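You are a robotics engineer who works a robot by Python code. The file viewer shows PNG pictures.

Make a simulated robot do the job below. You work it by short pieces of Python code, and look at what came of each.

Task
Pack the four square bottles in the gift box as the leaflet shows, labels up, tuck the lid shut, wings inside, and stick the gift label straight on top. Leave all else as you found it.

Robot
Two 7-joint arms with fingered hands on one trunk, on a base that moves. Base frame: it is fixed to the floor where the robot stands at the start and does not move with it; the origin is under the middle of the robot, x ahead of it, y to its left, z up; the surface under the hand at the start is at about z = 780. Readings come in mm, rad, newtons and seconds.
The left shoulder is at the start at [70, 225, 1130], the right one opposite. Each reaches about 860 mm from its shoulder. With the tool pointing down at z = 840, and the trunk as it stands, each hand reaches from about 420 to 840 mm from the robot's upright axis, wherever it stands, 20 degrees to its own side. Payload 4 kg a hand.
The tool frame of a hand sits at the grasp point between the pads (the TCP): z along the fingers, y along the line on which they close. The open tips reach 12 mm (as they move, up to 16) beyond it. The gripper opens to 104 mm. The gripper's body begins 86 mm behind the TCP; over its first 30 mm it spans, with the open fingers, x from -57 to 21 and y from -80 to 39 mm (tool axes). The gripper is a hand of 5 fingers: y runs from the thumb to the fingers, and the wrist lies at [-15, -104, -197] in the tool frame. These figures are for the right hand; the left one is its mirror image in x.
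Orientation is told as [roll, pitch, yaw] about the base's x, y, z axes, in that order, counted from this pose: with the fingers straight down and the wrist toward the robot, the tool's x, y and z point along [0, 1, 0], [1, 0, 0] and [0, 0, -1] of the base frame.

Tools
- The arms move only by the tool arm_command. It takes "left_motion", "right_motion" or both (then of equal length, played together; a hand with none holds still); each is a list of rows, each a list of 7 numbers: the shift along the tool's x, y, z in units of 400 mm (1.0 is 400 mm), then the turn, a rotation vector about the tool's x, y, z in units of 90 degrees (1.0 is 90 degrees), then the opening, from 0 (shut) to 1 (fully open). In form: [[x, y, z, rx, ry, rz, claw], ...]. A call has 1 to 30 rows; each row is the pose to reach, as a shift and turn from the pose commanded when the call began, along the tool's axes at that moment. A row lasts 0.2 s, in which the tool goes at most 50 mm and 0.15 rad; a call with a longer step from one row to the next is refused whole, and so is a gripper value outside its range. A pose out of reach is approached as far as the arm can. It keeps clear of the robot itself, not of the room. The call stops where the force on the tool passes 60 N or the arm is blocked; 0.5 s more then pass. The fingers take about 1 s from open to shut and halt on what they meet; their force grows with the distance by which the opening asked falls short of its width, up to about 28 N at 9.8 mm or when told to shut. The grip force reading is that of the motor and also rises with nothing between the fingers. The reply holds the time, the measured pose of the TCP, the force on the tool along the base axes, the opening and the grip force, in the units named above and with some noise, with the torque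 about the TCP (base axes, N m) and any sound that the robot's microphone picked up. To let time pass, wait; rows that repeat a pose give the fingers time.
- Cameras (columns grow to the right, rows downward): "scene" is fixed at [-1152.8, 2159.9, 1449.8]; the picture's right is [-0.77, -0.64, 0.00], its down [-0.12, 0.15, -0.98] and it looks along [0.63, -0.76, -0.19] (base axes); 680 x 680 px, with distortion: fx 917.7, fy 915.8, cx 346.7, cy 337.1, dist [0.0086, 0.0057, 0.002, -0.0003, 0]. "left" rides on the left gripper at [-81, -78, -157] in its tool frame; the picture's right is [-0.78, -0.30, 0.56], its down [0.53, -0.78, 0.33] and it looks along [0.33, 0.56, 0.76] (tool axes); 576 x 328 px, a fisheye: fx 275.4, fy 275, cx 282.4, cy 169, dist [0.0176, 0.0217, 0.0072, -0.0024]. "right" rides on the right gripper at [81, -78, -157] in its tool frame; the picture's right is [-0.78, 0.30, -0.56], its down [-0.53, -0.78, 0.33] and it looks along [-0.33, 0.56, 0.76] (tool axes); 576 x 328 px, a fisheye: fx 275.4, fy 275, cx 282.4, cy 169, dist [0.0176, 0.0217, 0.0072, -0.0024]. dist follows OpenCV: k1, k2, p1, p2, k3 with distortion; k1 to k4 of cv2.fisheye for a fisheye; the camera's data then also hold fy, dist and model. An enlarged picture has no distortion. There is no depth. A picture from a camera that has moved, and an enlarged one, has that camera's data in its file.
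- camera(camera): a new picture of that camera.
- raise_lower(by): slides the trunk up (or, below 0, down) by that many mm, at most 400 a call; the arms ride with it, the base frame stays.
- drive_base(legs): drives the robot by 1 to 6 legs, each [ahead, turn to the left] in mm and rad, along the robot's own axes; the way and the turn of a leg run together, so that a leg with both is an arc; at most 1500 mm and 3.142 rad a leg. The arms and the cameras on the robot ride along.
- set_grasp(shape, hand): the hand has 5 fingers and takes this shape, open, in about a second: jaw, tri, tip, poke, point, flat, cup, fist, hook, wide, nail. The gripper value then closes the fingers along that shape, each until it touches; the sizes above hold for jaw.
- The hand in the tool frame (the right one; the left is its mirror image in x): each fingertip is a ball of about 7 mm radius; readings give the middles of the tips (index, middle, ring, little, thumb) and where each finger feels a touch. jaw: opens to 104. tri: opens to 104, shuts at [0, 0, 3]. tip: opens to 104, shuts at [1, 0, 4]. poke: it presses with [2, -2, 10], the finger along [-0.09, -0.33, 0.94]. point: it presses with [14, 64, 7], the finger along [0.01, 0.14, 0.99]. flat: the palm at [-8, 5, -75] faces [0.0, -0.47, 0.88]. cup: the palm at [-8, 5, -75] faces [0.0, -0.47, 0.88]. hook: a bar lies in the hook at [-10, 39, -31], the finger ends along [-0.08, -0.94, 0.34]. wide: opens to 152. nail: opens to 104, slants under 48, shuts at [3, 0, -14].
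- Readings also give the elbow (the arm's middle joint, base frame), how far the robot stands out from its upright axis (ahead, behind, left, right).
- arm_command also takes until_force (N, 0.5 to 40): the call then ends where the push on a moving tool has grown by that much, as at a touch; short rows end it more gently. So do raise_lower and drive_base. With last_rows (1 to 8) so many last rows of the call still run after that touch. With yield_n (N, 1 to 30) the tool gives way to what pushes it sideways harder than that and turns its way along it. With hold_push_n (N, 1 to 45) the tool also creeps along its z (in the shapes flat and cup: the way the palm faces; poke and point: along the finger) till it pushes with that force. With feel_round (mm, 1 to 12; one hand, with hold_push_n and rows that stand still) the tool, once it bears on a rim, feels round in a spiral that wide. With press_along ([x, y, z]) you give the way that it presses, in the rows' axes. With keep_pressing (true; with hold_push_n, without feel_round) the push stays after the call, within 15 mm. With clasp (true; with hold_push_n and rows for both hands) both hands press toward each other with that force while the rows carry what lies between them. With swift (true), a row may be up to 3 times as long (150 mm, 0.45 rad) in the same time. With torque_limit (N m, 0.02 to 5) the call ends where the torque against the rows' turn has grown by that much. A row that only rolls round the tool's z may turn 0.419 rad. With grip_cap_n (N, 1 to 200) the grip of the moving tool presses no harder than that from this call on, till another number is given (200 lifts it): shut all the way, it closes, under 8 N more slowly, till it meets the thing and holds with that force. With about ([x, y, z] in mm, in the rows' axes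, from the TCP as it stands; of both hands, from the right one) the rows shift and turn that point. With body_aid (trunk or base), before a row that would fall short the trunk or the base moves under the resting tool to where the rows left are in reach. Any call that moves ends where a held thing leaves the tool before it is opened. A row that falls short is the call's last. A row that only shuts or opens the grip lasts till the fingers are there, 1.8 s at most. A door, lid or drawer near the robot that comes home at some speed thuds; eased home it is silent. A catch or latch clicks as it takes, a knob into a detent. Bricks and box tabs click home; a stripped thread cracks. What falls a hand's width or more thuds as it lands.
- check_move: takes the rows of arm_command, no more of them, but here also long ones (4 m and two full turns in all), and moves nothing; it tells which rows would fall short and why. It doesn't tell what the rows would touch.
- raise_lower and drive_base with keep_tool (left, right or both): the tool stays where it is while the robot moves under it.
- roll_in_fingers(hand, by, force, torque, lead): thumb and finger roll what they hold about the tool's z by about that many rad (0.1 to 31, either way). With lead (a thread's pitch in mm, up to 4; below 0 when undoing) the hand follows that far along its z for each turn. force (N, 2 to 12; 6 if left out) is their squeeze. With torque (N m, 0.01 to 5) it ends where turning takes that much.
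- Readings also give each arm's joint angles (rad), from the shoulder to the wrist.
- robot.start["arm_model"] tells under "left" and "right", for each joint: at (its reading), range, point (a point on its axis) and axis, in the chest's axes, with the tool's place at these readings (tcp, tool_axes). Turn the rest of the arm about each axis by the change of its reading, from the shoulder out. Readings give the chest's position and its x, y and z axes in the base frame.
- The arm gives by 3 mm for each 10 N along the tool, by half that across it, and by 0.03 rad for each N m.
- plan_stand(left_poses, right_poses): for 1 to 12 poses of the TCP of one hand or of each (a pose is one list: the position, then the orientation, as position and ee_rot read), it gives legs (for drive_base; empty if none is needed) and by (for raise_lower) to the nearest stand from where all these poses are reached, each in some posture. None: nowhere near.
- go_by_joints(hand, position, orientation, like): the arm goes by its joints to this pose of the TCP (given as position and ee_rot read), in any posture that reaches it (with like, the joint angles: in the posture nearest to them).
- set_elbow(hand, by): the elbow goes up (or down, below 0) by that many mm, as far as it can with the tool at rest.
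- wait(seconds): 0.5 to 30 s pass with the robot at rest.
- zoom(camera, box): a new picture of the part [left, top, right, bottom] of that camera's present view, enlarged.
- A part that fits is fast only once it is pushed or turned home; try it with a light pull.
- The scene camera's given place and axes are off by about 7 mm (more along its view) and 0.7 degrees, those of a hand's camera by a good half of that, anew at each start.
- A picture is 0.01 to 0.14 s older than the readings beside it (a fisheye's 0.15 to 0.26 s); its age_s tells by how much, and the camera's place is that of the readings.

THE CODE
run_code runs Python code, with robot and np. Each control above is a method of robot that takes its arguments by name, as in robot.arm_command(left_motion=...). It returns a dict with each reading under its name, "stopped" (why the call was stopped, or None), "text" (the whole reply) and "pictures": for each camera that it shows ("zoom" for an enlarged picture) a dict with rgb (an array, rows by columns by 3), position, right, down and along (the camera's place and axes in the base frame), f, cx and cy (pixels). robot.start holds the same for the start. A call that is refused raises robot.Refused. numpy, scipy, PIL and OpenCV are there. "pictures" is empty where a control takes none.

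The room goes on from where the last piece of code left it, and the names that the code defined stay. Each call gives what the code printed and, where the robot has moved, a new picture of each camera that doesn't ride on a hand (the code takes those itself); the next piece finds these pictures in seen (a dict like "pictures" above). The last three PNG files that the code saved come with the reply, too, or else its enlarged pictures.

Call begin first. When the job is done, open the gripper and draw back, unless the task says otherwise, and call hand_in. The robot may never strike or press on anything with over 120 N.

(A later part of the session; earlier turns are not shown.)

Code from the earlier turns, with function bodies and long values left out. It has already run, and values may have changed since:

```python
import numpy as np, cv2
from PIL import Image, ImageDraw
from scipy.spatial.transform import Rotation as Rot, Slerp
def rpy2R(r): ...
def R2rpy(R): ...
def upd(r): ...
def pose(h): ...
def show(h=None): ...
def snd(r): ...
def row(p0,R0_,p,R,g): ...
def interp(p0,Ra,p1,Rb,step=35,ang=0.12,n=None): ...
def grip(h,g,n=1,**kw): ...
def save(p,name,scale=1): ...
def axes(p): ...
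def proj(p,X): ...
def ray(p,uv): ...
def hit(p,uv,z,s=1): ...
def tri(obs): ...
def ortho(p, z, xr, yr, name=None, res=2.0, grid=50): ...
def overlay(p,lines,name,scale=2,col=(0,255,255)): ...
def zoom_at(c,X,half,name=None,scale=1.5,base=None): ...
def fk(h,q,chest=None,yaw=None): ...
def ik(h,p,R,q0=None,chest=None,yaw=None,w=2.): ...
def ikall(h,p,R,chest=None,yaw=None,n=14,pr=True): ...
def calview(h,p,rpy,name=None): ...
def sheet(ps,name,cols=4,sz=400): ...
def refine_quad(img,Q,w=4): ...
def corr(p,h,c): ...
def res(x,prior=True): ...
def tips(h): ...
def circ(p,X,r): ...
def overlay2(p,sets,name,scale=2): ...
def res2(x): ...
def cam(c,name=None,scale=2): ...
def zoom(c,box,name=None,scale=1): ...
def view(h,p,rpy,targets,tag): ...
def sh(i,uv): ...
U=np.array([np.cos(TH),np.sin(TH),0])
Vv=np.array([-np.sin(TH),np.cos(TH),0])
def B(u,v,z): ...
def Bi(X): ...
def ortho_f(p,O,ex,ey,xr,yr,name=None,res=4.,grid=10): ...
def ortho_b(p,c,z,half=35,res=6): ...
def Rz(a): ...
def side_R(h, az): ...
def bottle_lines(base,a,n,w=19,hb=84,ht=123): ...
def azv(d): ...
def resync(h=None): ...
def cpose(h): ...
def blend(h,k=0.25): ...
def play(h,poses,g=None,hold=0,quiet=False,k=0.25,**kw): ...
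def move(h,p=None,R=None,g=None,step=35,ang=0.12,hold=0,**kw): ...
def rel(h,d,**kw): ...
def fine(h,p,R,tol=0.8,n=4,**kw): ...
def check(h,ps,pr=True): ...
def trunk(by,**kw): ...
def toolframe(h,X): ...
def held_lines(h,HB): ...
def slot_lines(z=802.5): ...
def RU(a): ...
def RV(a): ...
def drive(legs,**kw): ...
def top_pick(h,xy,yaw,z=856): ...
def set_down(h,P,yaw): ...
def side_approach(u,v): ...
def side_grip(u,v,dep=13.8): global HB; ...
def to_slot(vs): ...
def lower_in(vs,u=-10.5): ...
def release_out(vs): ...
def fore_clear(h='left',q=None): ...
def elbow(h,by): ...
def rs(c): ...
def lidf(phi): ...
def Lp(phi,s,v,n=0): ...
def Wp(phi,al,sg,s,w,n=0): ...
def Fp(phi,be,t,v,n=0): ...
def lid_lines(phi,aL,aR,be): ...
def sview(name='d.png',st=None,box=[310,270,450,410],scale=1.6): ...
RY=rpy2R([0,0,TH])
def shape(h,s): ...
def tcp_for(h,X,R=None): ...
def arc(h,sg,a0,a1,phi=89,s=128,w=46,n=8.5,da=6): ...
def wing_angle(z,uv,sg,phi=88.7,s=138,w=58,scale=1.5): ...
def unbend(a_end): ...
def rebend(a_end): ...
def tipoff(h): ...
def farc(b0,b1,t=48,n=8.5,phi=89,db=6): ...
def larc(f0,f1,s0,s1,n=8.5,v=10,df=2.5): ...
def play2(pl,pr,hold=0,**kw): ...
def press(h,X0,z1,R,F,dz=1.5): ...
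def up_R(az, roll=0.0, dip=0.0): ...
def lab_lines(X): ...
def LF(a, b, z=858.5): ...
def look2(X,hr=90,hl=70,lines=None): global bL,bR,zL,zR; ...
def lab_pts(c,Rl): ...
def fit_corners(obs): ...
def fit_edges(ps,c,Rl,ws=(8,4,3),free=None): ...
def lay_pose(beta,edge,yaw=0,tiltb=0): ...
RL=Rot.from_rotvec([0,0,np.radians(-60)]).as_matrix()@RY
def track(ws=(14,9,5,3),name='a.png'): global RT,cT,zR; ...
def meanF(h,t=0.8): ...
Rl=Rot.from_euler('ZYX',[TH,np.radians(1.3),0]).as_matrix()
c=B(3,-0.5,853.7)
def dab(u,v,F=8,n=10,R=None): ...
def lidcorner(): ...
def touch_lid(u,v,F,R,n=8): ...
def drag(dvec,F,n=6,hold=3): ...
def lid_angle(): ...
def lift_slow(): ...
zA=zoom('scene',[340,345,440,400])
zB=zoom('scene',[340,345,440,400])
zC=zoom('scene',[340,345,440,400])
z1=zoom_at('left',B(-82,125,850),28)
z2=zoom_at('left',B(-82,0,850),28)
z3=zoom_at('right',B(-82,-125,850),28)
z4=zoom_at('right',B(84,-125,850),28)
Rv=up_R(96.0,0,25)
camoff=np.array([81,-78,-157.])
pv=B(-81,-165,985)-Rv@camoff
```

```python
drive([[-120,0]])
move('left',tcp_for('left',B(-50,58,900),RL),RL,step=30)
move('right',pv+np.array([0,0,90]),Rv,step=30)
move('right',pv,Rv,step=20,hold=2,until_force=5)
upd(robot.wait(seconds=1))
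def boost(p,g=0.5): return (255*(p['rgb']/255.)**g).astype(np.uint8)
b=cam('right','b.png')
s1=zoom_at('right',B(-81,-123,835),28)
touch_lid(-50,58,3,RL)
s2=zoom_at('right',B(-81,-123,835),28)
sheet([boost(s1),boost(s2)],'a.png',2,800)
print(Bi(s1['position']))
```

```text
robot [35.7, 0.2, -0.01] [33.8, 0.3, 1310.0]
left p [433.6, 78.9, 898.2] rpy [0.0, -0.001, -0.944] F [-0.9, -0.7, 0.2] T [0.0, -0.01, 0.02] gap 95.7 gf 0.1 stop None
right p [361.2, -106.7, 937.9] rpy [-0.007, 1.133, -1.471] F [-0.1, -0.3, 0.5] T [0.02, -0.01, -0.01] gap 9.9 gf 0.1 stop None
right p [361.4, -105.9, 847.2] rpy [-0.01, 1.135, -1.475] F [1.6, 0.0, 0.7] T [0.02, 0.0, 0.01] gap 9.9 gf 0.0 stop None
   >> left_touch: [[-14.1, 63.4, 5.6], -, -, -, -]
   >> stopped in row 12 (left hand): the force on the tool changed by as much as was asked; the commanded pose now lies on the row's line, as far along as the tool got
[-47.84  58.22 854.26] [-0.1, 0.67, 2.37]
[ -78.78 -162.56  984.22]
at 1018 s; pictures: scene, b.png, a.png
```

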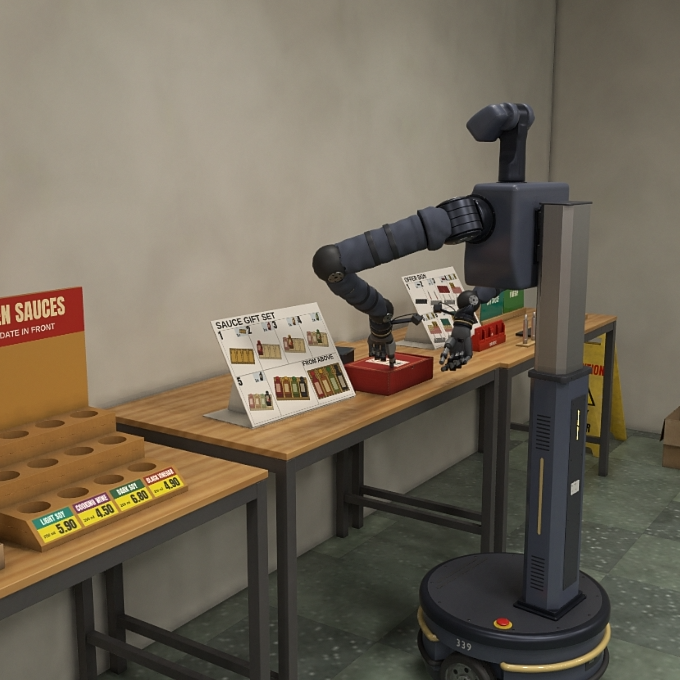

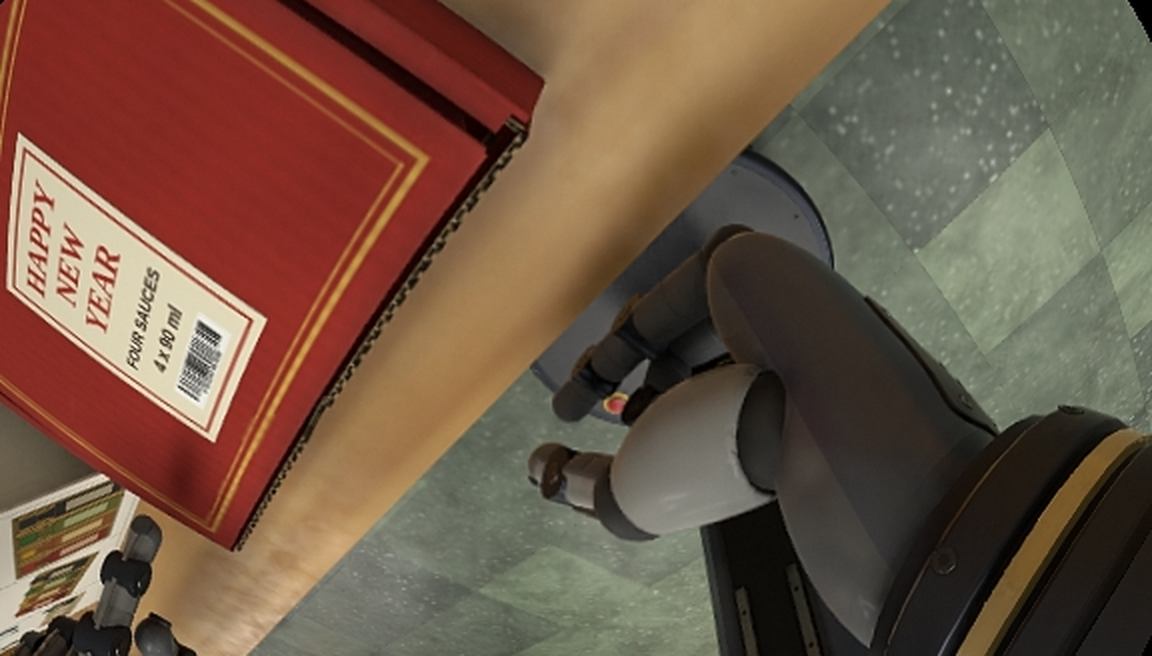

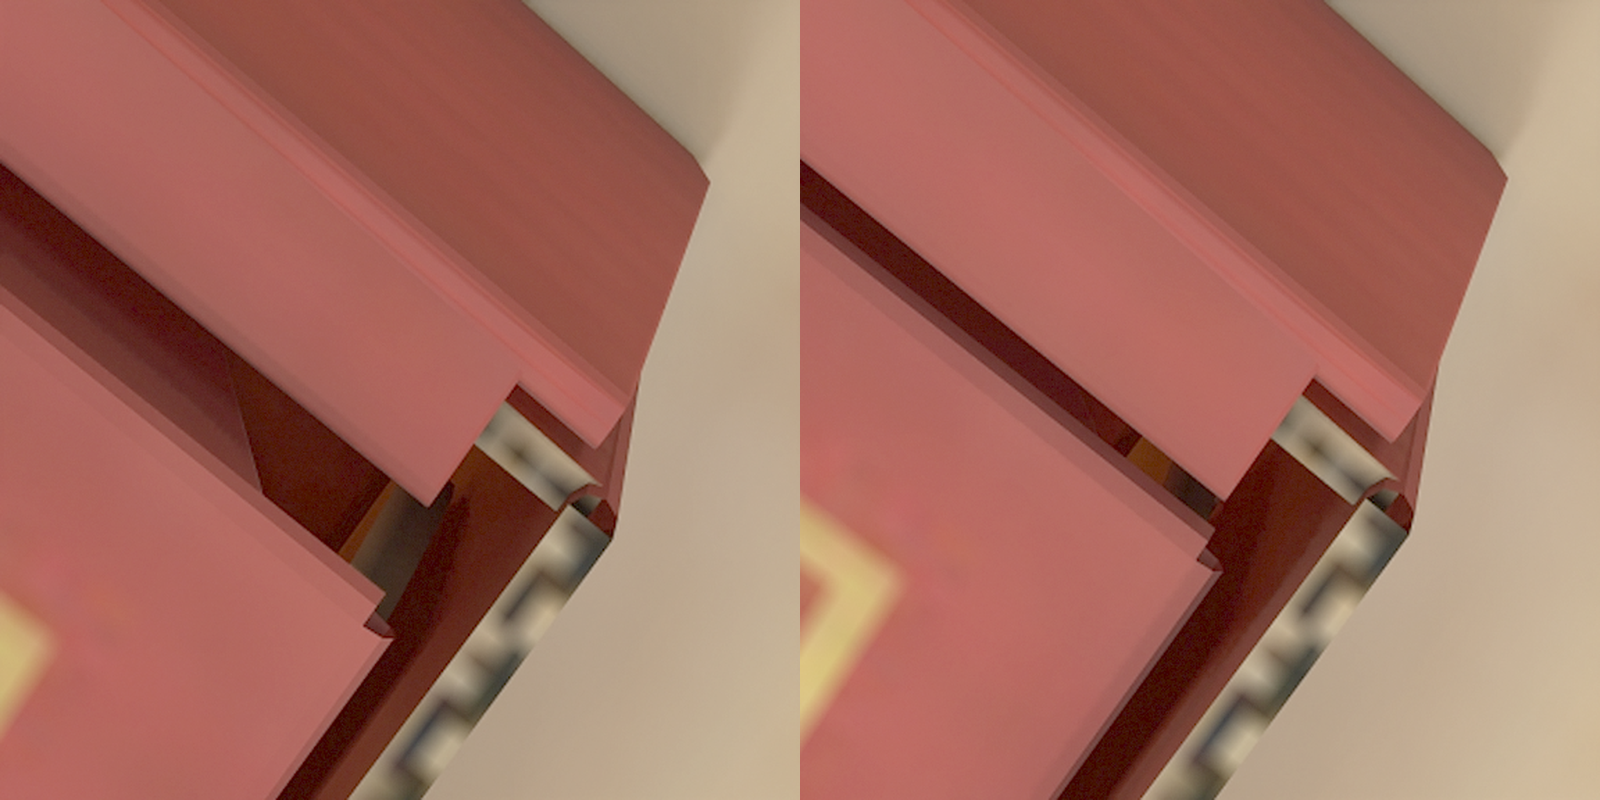

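```python
pv2=pv-U*4+Vv*18
move('right',pv2,Rv,step=10,hold=2,until_force=5)
upd(robot.wait(seconds=1))
s2=zoom_at('right',B(-81,-118,830),30)
lift_slow();upd(robot.wait(seconds=1))
s1=zoom_at('right',B(-81,-118,830),30)
sheet([boost(s1,0.42),boost(s2,0.42)],'a.png',2,800)
print(Bi(s1['position']))
```

```text
>> left_touch: [[-14.3, 62.9, 5.4], -, -, -, -]
right p [356.2, -87.8, 849.0] rpy [-0.01, 1.133, -1.473] F [-0.8, 0.0, -0.7] T [-0.03, -0.02, 0.0] gap 9.9 gf 0.0 stop None
[ -82.47 -144.46  985.51]
at 1026 s; pictures: scene, a.png
```

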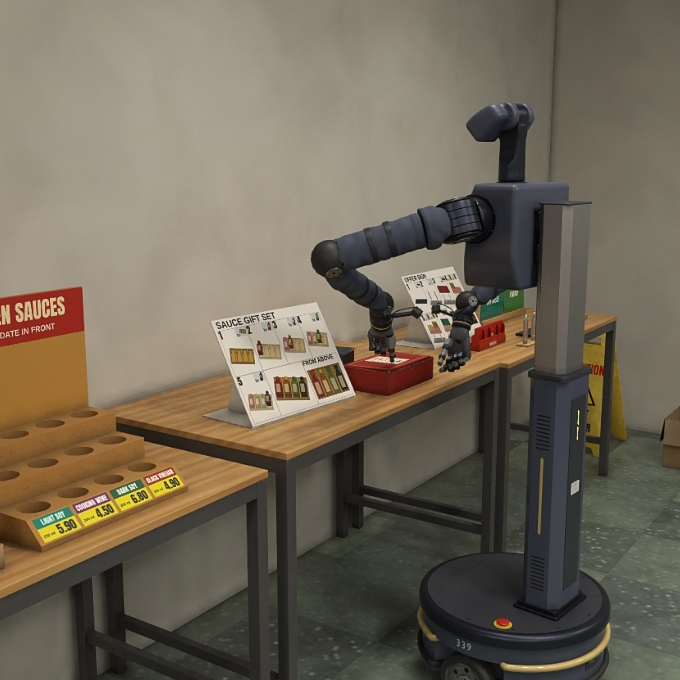

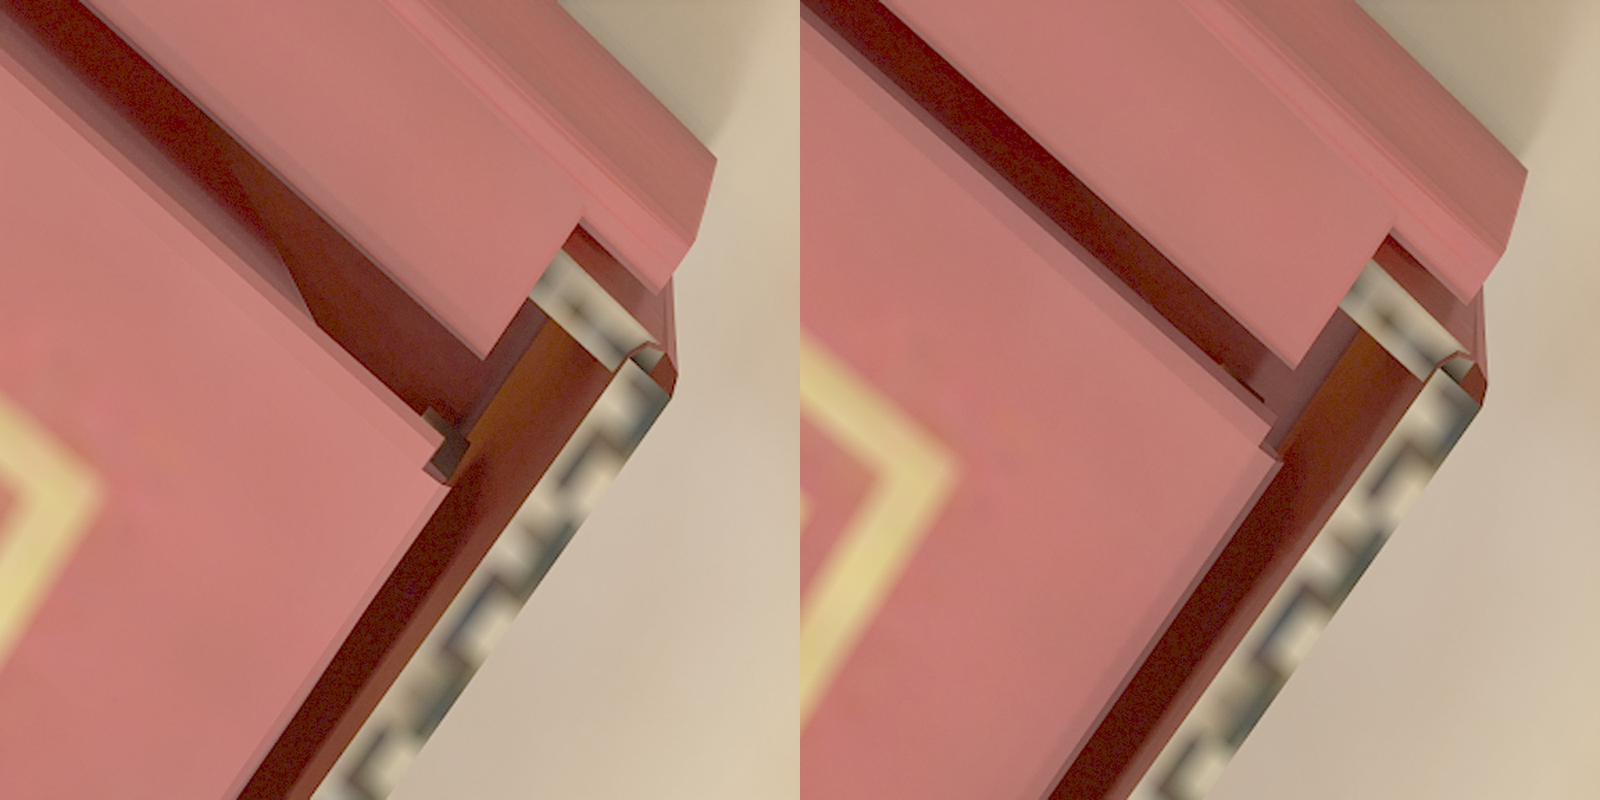

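```python
P=[zoom_at('right',B(-81,-118,830),30)]
bx=None
touch_lid(-62,58,12,RL,n=14);P.append(zoom_at('right',B(-81,-118,830),30))
for i in range(3):
    drag(U*3,12,n=4,hold=2);P.append(zoom_at('right',B(-81,-118,830),30))
lift_slow();upd(robot.wait(seconds=1));P.append(zoom_at('right',B(-81,-118,830),30))
sheet([boost(p,0.42) for p in P],'a.png',3,560)
z=zoom_at('right',c,125);cc,RR=fit_edges([z],c,Rl,(14,9,4,3));print('label',Bi(cc),Rot.from_matrix(RR).as_euler('ZYX',degrees=True))
```

```text
>> left_touch: [[-14.7, 62.1, 6.5], -, -, -, -]
   >> stopped in row 12 (left hand): the force on the tool changed by as much as was asked; the commanded pose now lies on the row's line, as far along as the tool got
[-60.76  57.42 851.19] [-1.82, 3.16, 10.14]
tip [-60.89  54.89 852.26] F uvz [-3.5   2.42 11.19] None
tip [-56.05  54.58 851.06] F uvz [-4.01  2.83 11.51] None
tip [-51.73  56.5  852.01] F uvz [-4.77  2.72 11.01] None
edges 120 med 0.005649922901862503
label [  7.99  -0.12 854.06] [6.11 2.54 0.32]
at 1042 s; pictures: scene, a.png
```

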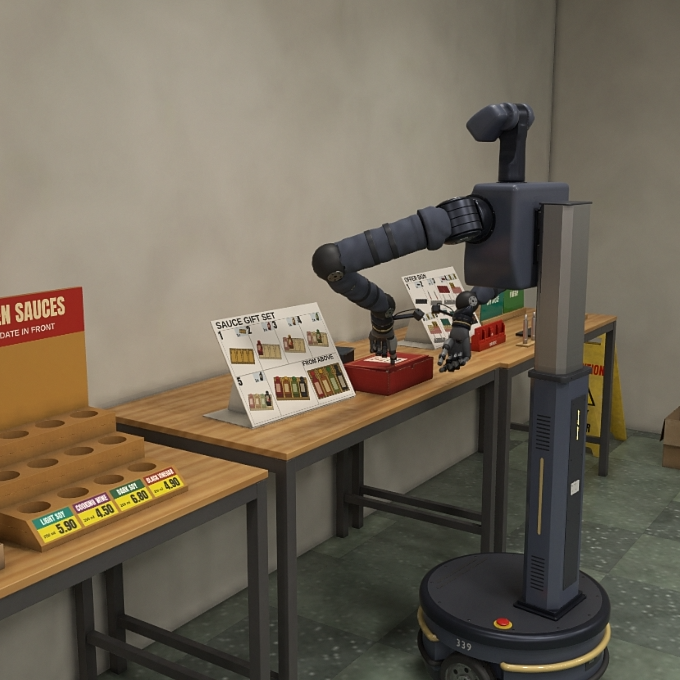

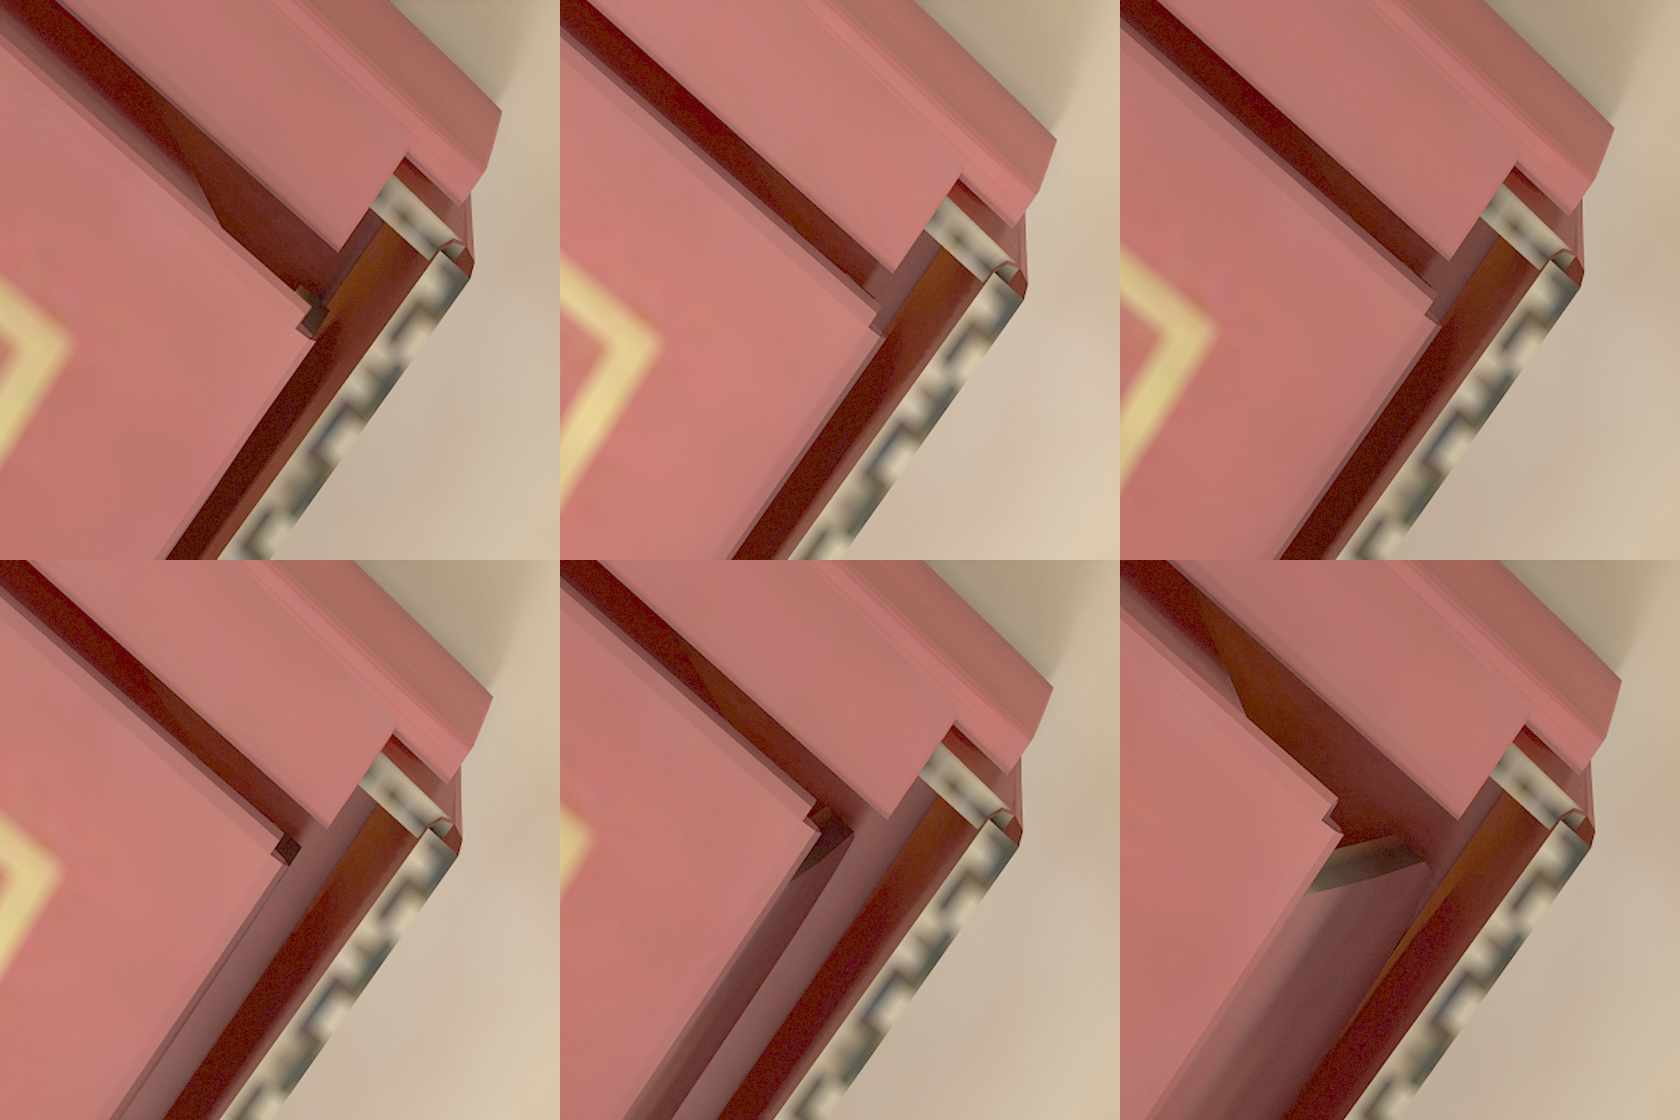

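```python
P=[]
move('left',tcp_for('left',B(0,0,895),RL),RL,step=20,quiet=True)
touch_lid(74,-55,12,RL,n=14);P.append(zoom_at('right',B(-81,-118,830),30))
for i in range(3):
    drag(-U*3,12,n=4,hold=2);P.append(zoom_at('right',B(-81,-118,830),30))
sheet([boost(p,0.42) for p in P],'a.png',2,560)
z=zoom_at('right',c,125);cc,RR=fit_edges([z],c,Rl,(14,9,4,3));print('label',Bi(cc),Rot.from_matrix(RR).as_euler('ZYX',degrees=True))
zoom('scene',[340,335,440,405],'c.png',1.3);
```

```text
>> left_touch: [[-13.5, 62.5, 5.3], -, -, -, -]
   >> stopped in row 10 (left hand): the force on the tool changed by as much as was asked; the commanded pose now lies on the row's line, as far along as the tool got
[ 73.14 -59.08 855.71] [-2.17, 2.86, 9.18]
tip [ 75.06 -57.47 856.18] F uvz [-0.49  4.13 11.17] None
tip [ 73.72 -59.12 856.57] F uvz [ 2.59  3.58 11.48] None
tip [ 71.36 -57.84 854.39] F uvz [ 4.17  3.17 12.15] None
edges 76 med 2.192415138324577e-09
label [  6.99   0.77 848.54] [ 6.08 -1.35  0.7 ]
at 1055 s; pictures: scene, a.png, c.png
```

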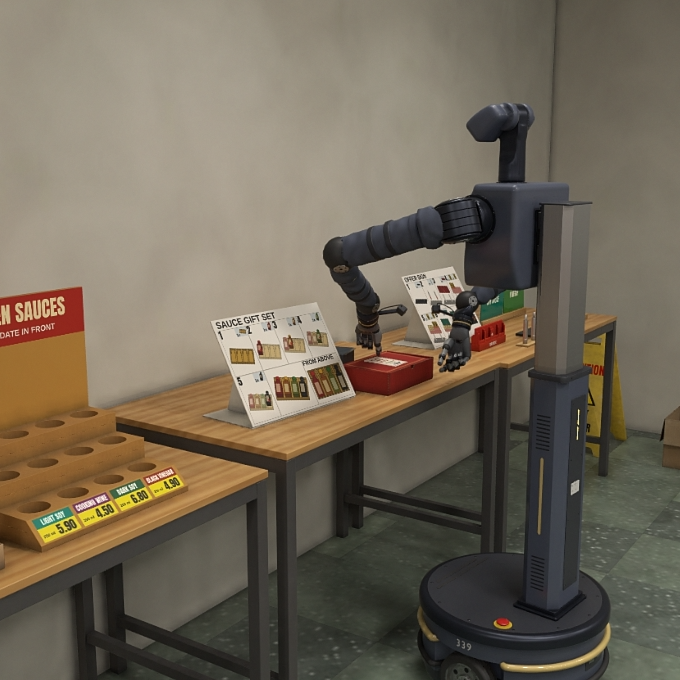

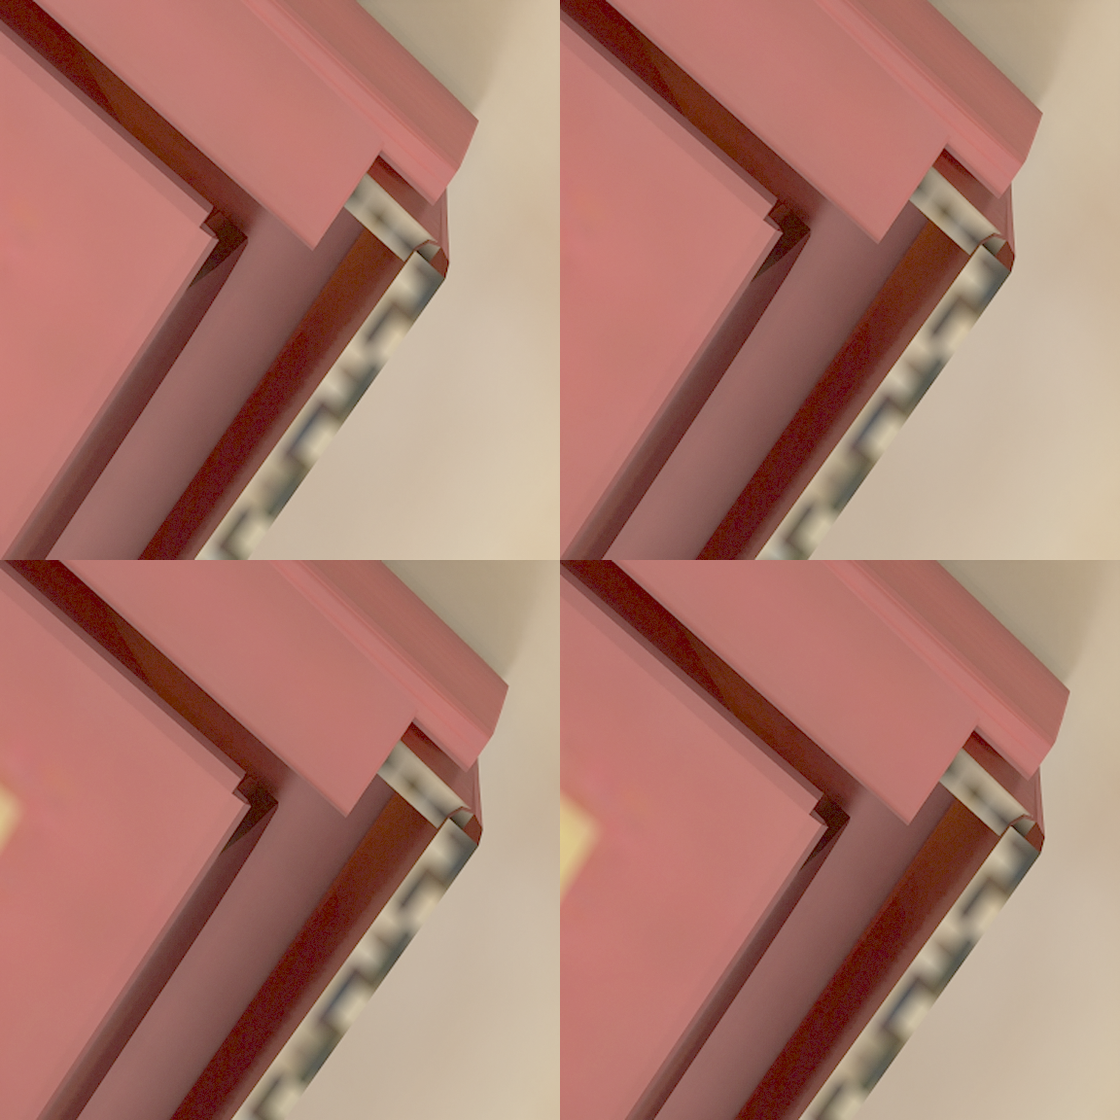

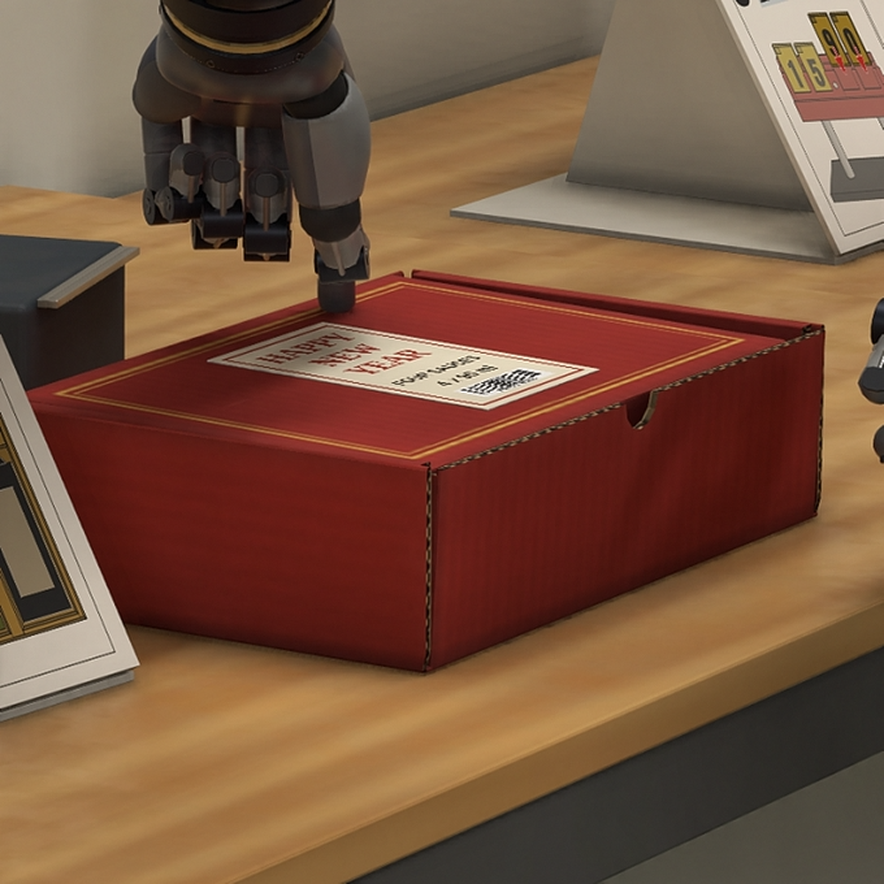

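```python
P=[]
drag(-U*2+Vv*3,13,n=4,hold=2);P.append(zoom_at('right',B(-81,-118,830),30))
for i in range(3):
    drag(-U*2.5,13,n=4,hold=2);P.append(zoom_at('right',B(-81,-118,830),30))
sheet([boost(p,0.42) for p in P],'a.png',2,560)
z=zoom_at('right',c,125);cc,RR=fit_edges([z],c,Rl,(14,9,4,3));print('label',Bi(cc),Rot.from_matrix(RR).as_euler('ZYX',degrees=True))
zoom('scene',[340,335,440,405],'c.png',1.3);
```

```text
tip [ 69.01 -58.09 854.2 ] F uvz [ 4.99  0.17 12.44] None
tip [ 66.5  -58.41 854.75] F uvz [ 4.84 -1.39 13.95] None
tip [ 65.02 -58.49 855.24] F uvz [ 5.34 -1.3  13.97] None
tip [ 61.76 -57.64 854.92] F uvz [ 6.14 -2.   13.54] None
edges 74 med 3.9973810128657306e-07
label [  2.02   2.81 847.58] [ 6.09 -1.43  1.26]
at 1062 s; pictures: scene, a.png, c.png
```

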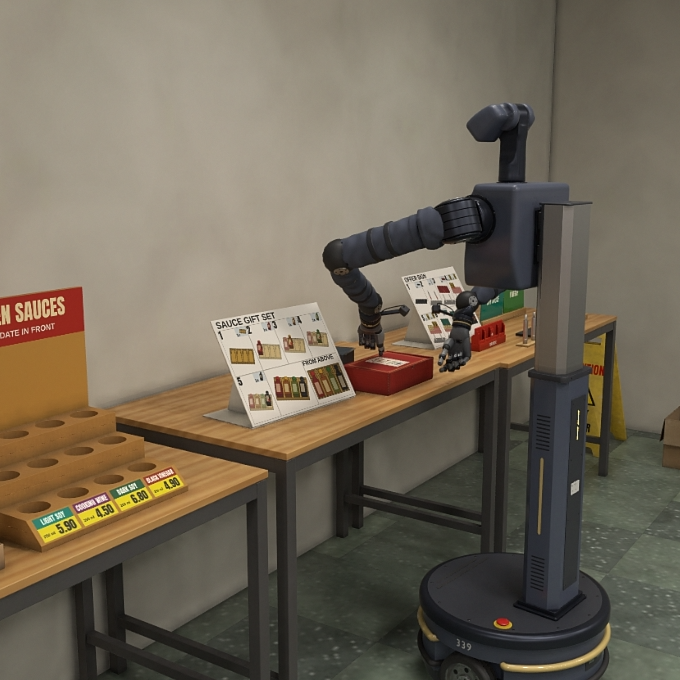

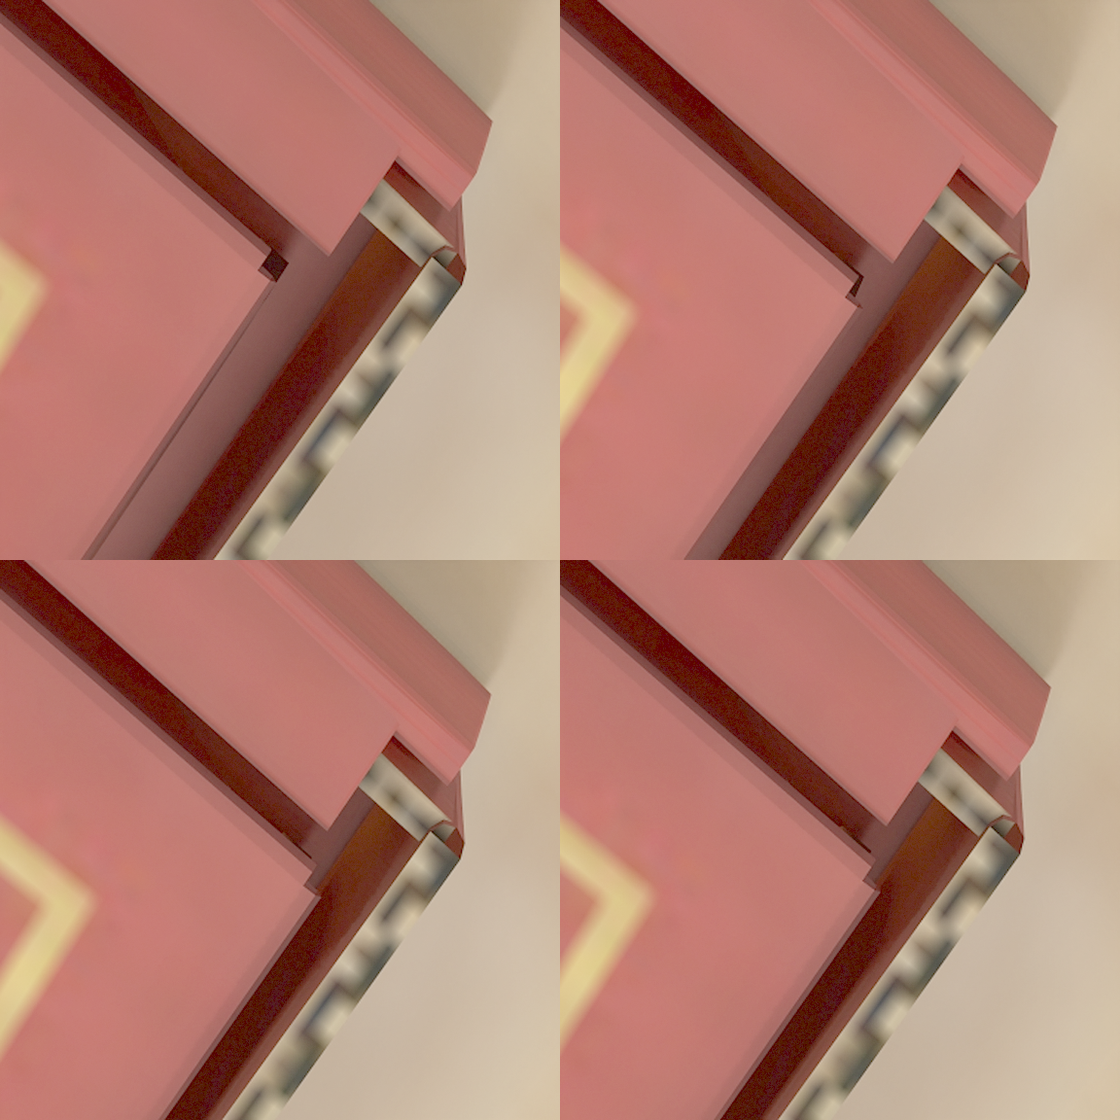

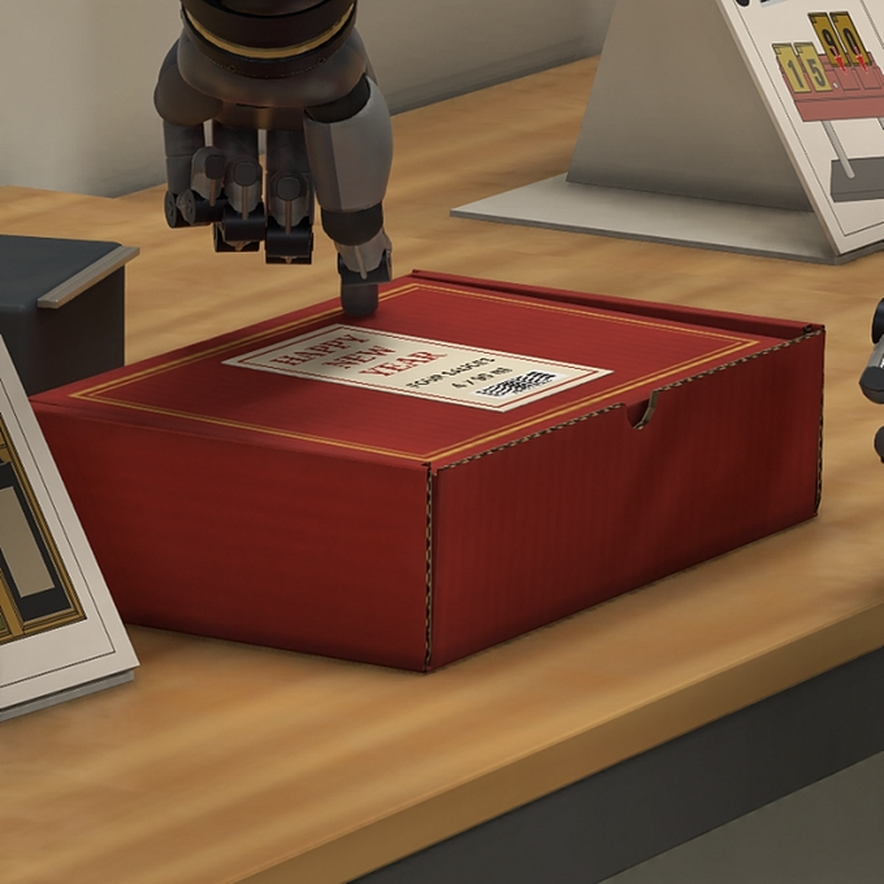

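```python
drag(U*2,6,n=4,hold=4)
lift_slow();move('left',tcp_for('left',B(60,0,900),RL),RL,step=20,quiet=True);upd(robot.wait(seconds=1))
p=zoom_at('right',B(-81,-118,830),30);sheet([boost(p,0.42)],'a.png',1,560)
z=zoom_at('right',c,125);cc,RR=fit_edges([z],c,Rl,(14,9,4,3));print('label',Bi(cc),Rot.from_matrix(RR).as_euler('ZYX',degrees=True))
zoom('scene',[340,335,440,405],'c.png',1.3);
```

```text
tip [ 57.35 -54.37 854.71] F uvz [ 2.   -2.45  7.54] None
edges 112 med 0.005644969565526736
label [  1.72   0.54 853.86] [6.   1.28 0.3 ]
at 1070 s; pictures: scene, a.png, c.png
```

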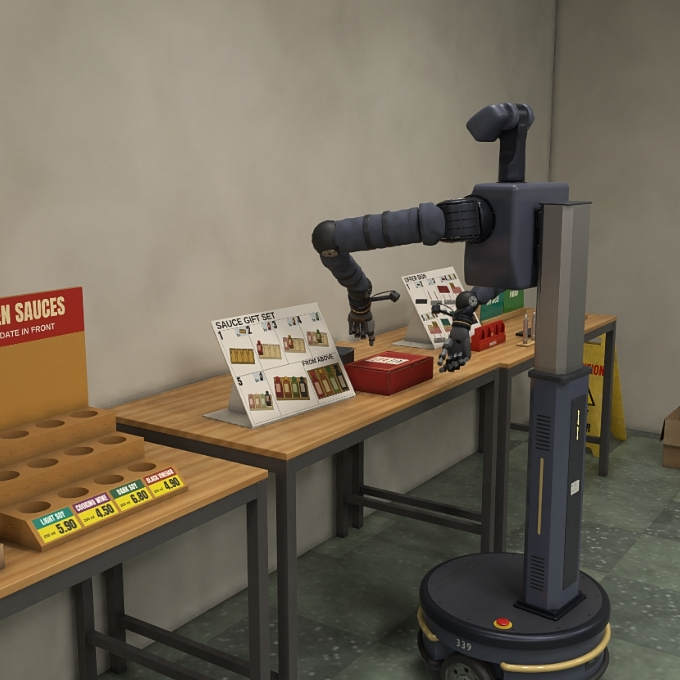

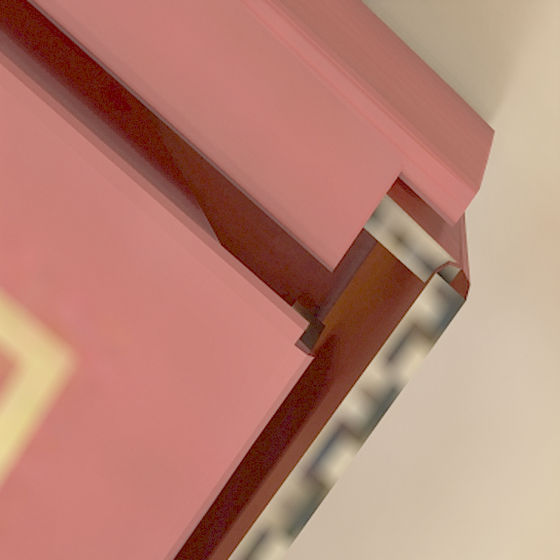

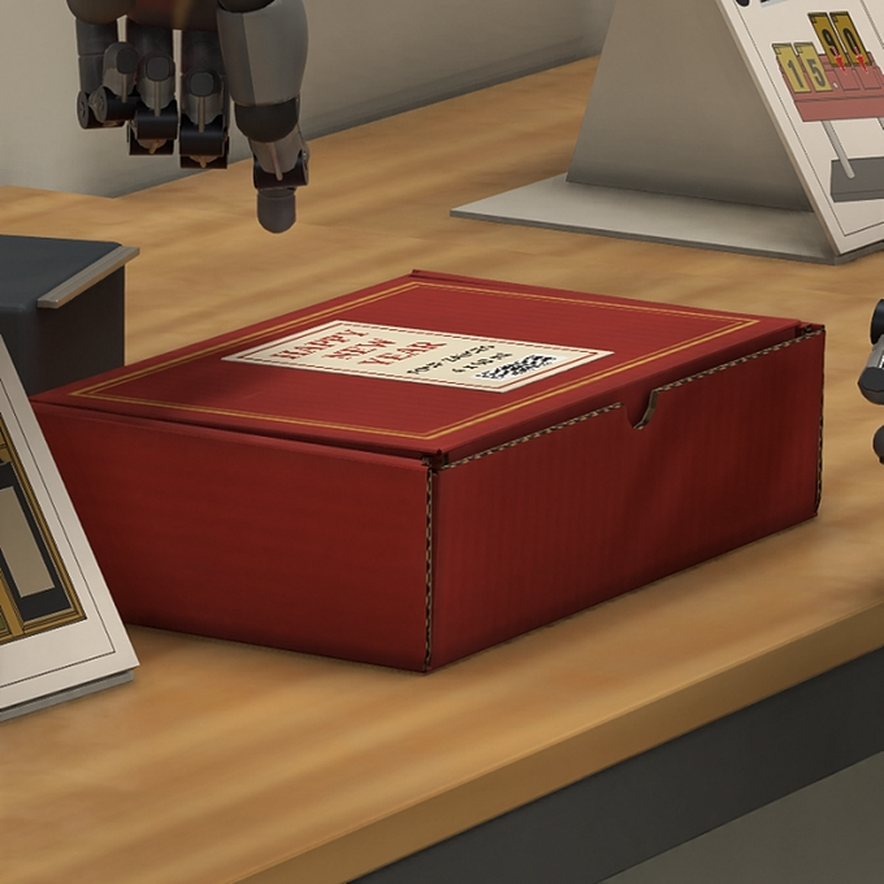

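```python
RL2=Rot.from_rotvec([0,0,np.radians(-92)]).as_matrix()@RY
check('left',[(tcp_for('left',B(10,0,900),RL2),RL2),(tcp_for('left',B(10,0,850),RL2),RL2)])
move('left',tcp_for('left',B(10,2,900),RL2),RL2,step=20)
touch_lid(10,2,15,RL2,n=22)
p1=zoom_at('right',B(-81,-118,830),30)
lift_slow();move('left',tcp_for('left',B(10,20,910),RL2),RL2,step=20,quiet=True);upd(robot.wait(seconds=1))
p=zoom_at('right',B(-81,-118,830),30);sheet([boost(p1,0.42),boost(p,0.42)],'a.png',2,560)
z=zoom_at('right',c,125);cc,RR=fit_edges([z],c,Rl,(14,9,4,3));print('label',Bi(cc),Rot.from_matrix(RR).as_euler('ZYX',degrees=True))
zoom('scene',[340,335,440,405],'c.png',1.3);
```

```text
every row is in reach
left p [534.5, 34.6, 898.6] rpy [-0.004, 0.007, -1.504] F [0.3, 0.4, -0.6] T [0.02, -0.02, -0.02] gap 0.0 gf 0.0 stop None
   >> left_touch: [[-13.8, 63.1, 4.7], -, -, -, -]
   >> stopped in row 10 (left hand): the force on the tool changed by as much as was asked; the commanded pose now lies on the row's line, as far along as the tool got
[ 10.61   0.12 854.88] [-1.04, 4.73, 13.31]
edges 115 med 0.006958060362313834
label [  2.32   0.34 853.89] [5.92 1.28 0.29]
at 1086 s; pictures: scene, a.png, c.png
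```

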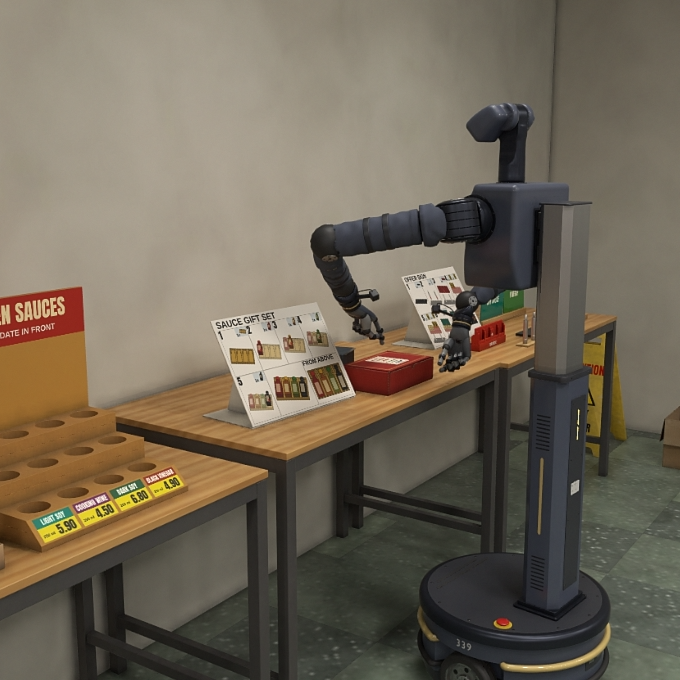

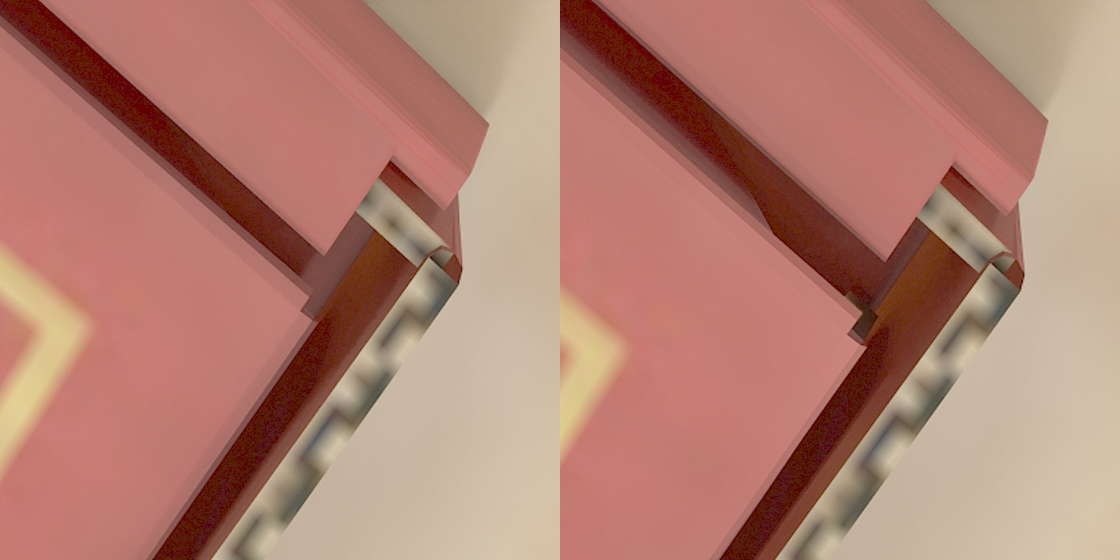

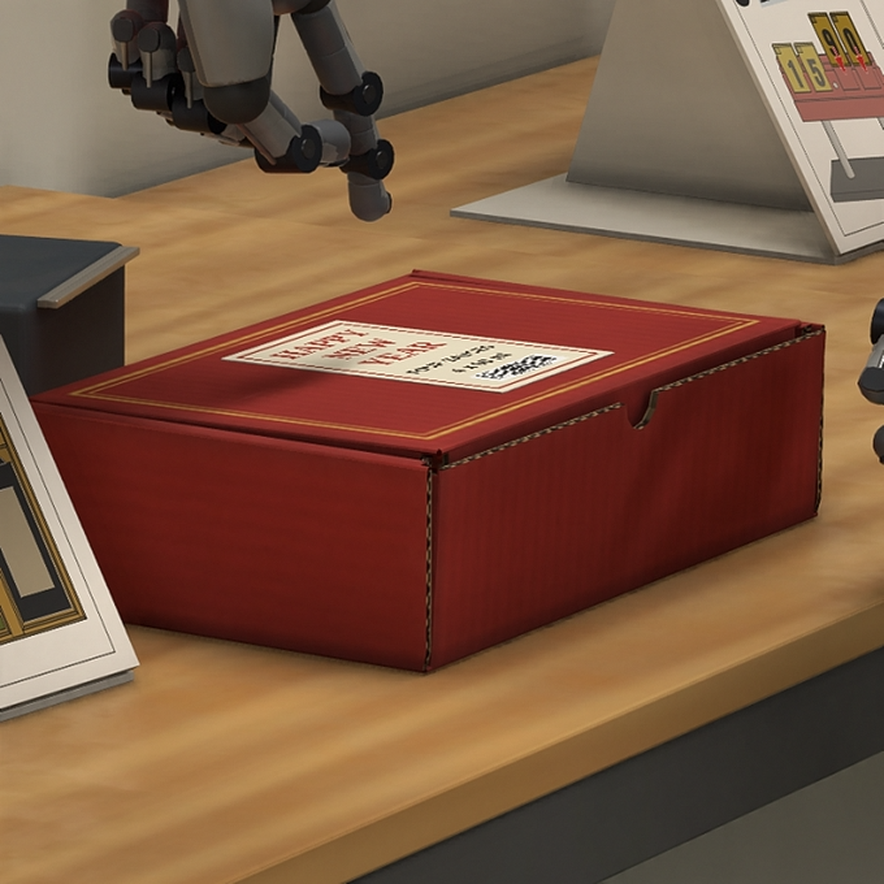

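```python
move('right',pv2+np.array([0,-40,110]),Rv,step=25,quiet=True)
move('left',np.array([420,110,1020.]),RL,step=25,quiet=True)
move('right',B(0,-150,1000),up_R(96,0,15),step=25,hold=1)
upd(robot.wait(seconds=30))
z=zoom_at('right',c,130);cc,RR=fit_edges([z],c,Rl,(14,9,4,3));print('label',Bi(cc),Rot.from_matrix(RR).as_euler('ZYX',degrees=True))
overlay2(z,[],'a.png',1.6)
zl=zoom_at('left',c,120)
es=RR[:,0];ev=Vv-(Vv@es)*es
ortho_f(zl,B(0,0,853.8),es,ev,(-110,110),(-160,160),'b.png',res=3.5,grid=0)
zoom('scene',[190,250,490,450],'c.png',1.4);
```

```text
right p [532.2, -181.3, 997.9] rpy [-0.017, 1.309, -1.48] F [0.3, -0.1, -0.8] T [0.0, 0.02, -0.01] gap 9.9 gf 0.1 stop None
edges 120 med 0.003121819309118923
label [  1.25  -0.25 855.13] [5.96 1.3  0.28]
at 1121 s; pictures: scene, a.png, b.png, c.png
```

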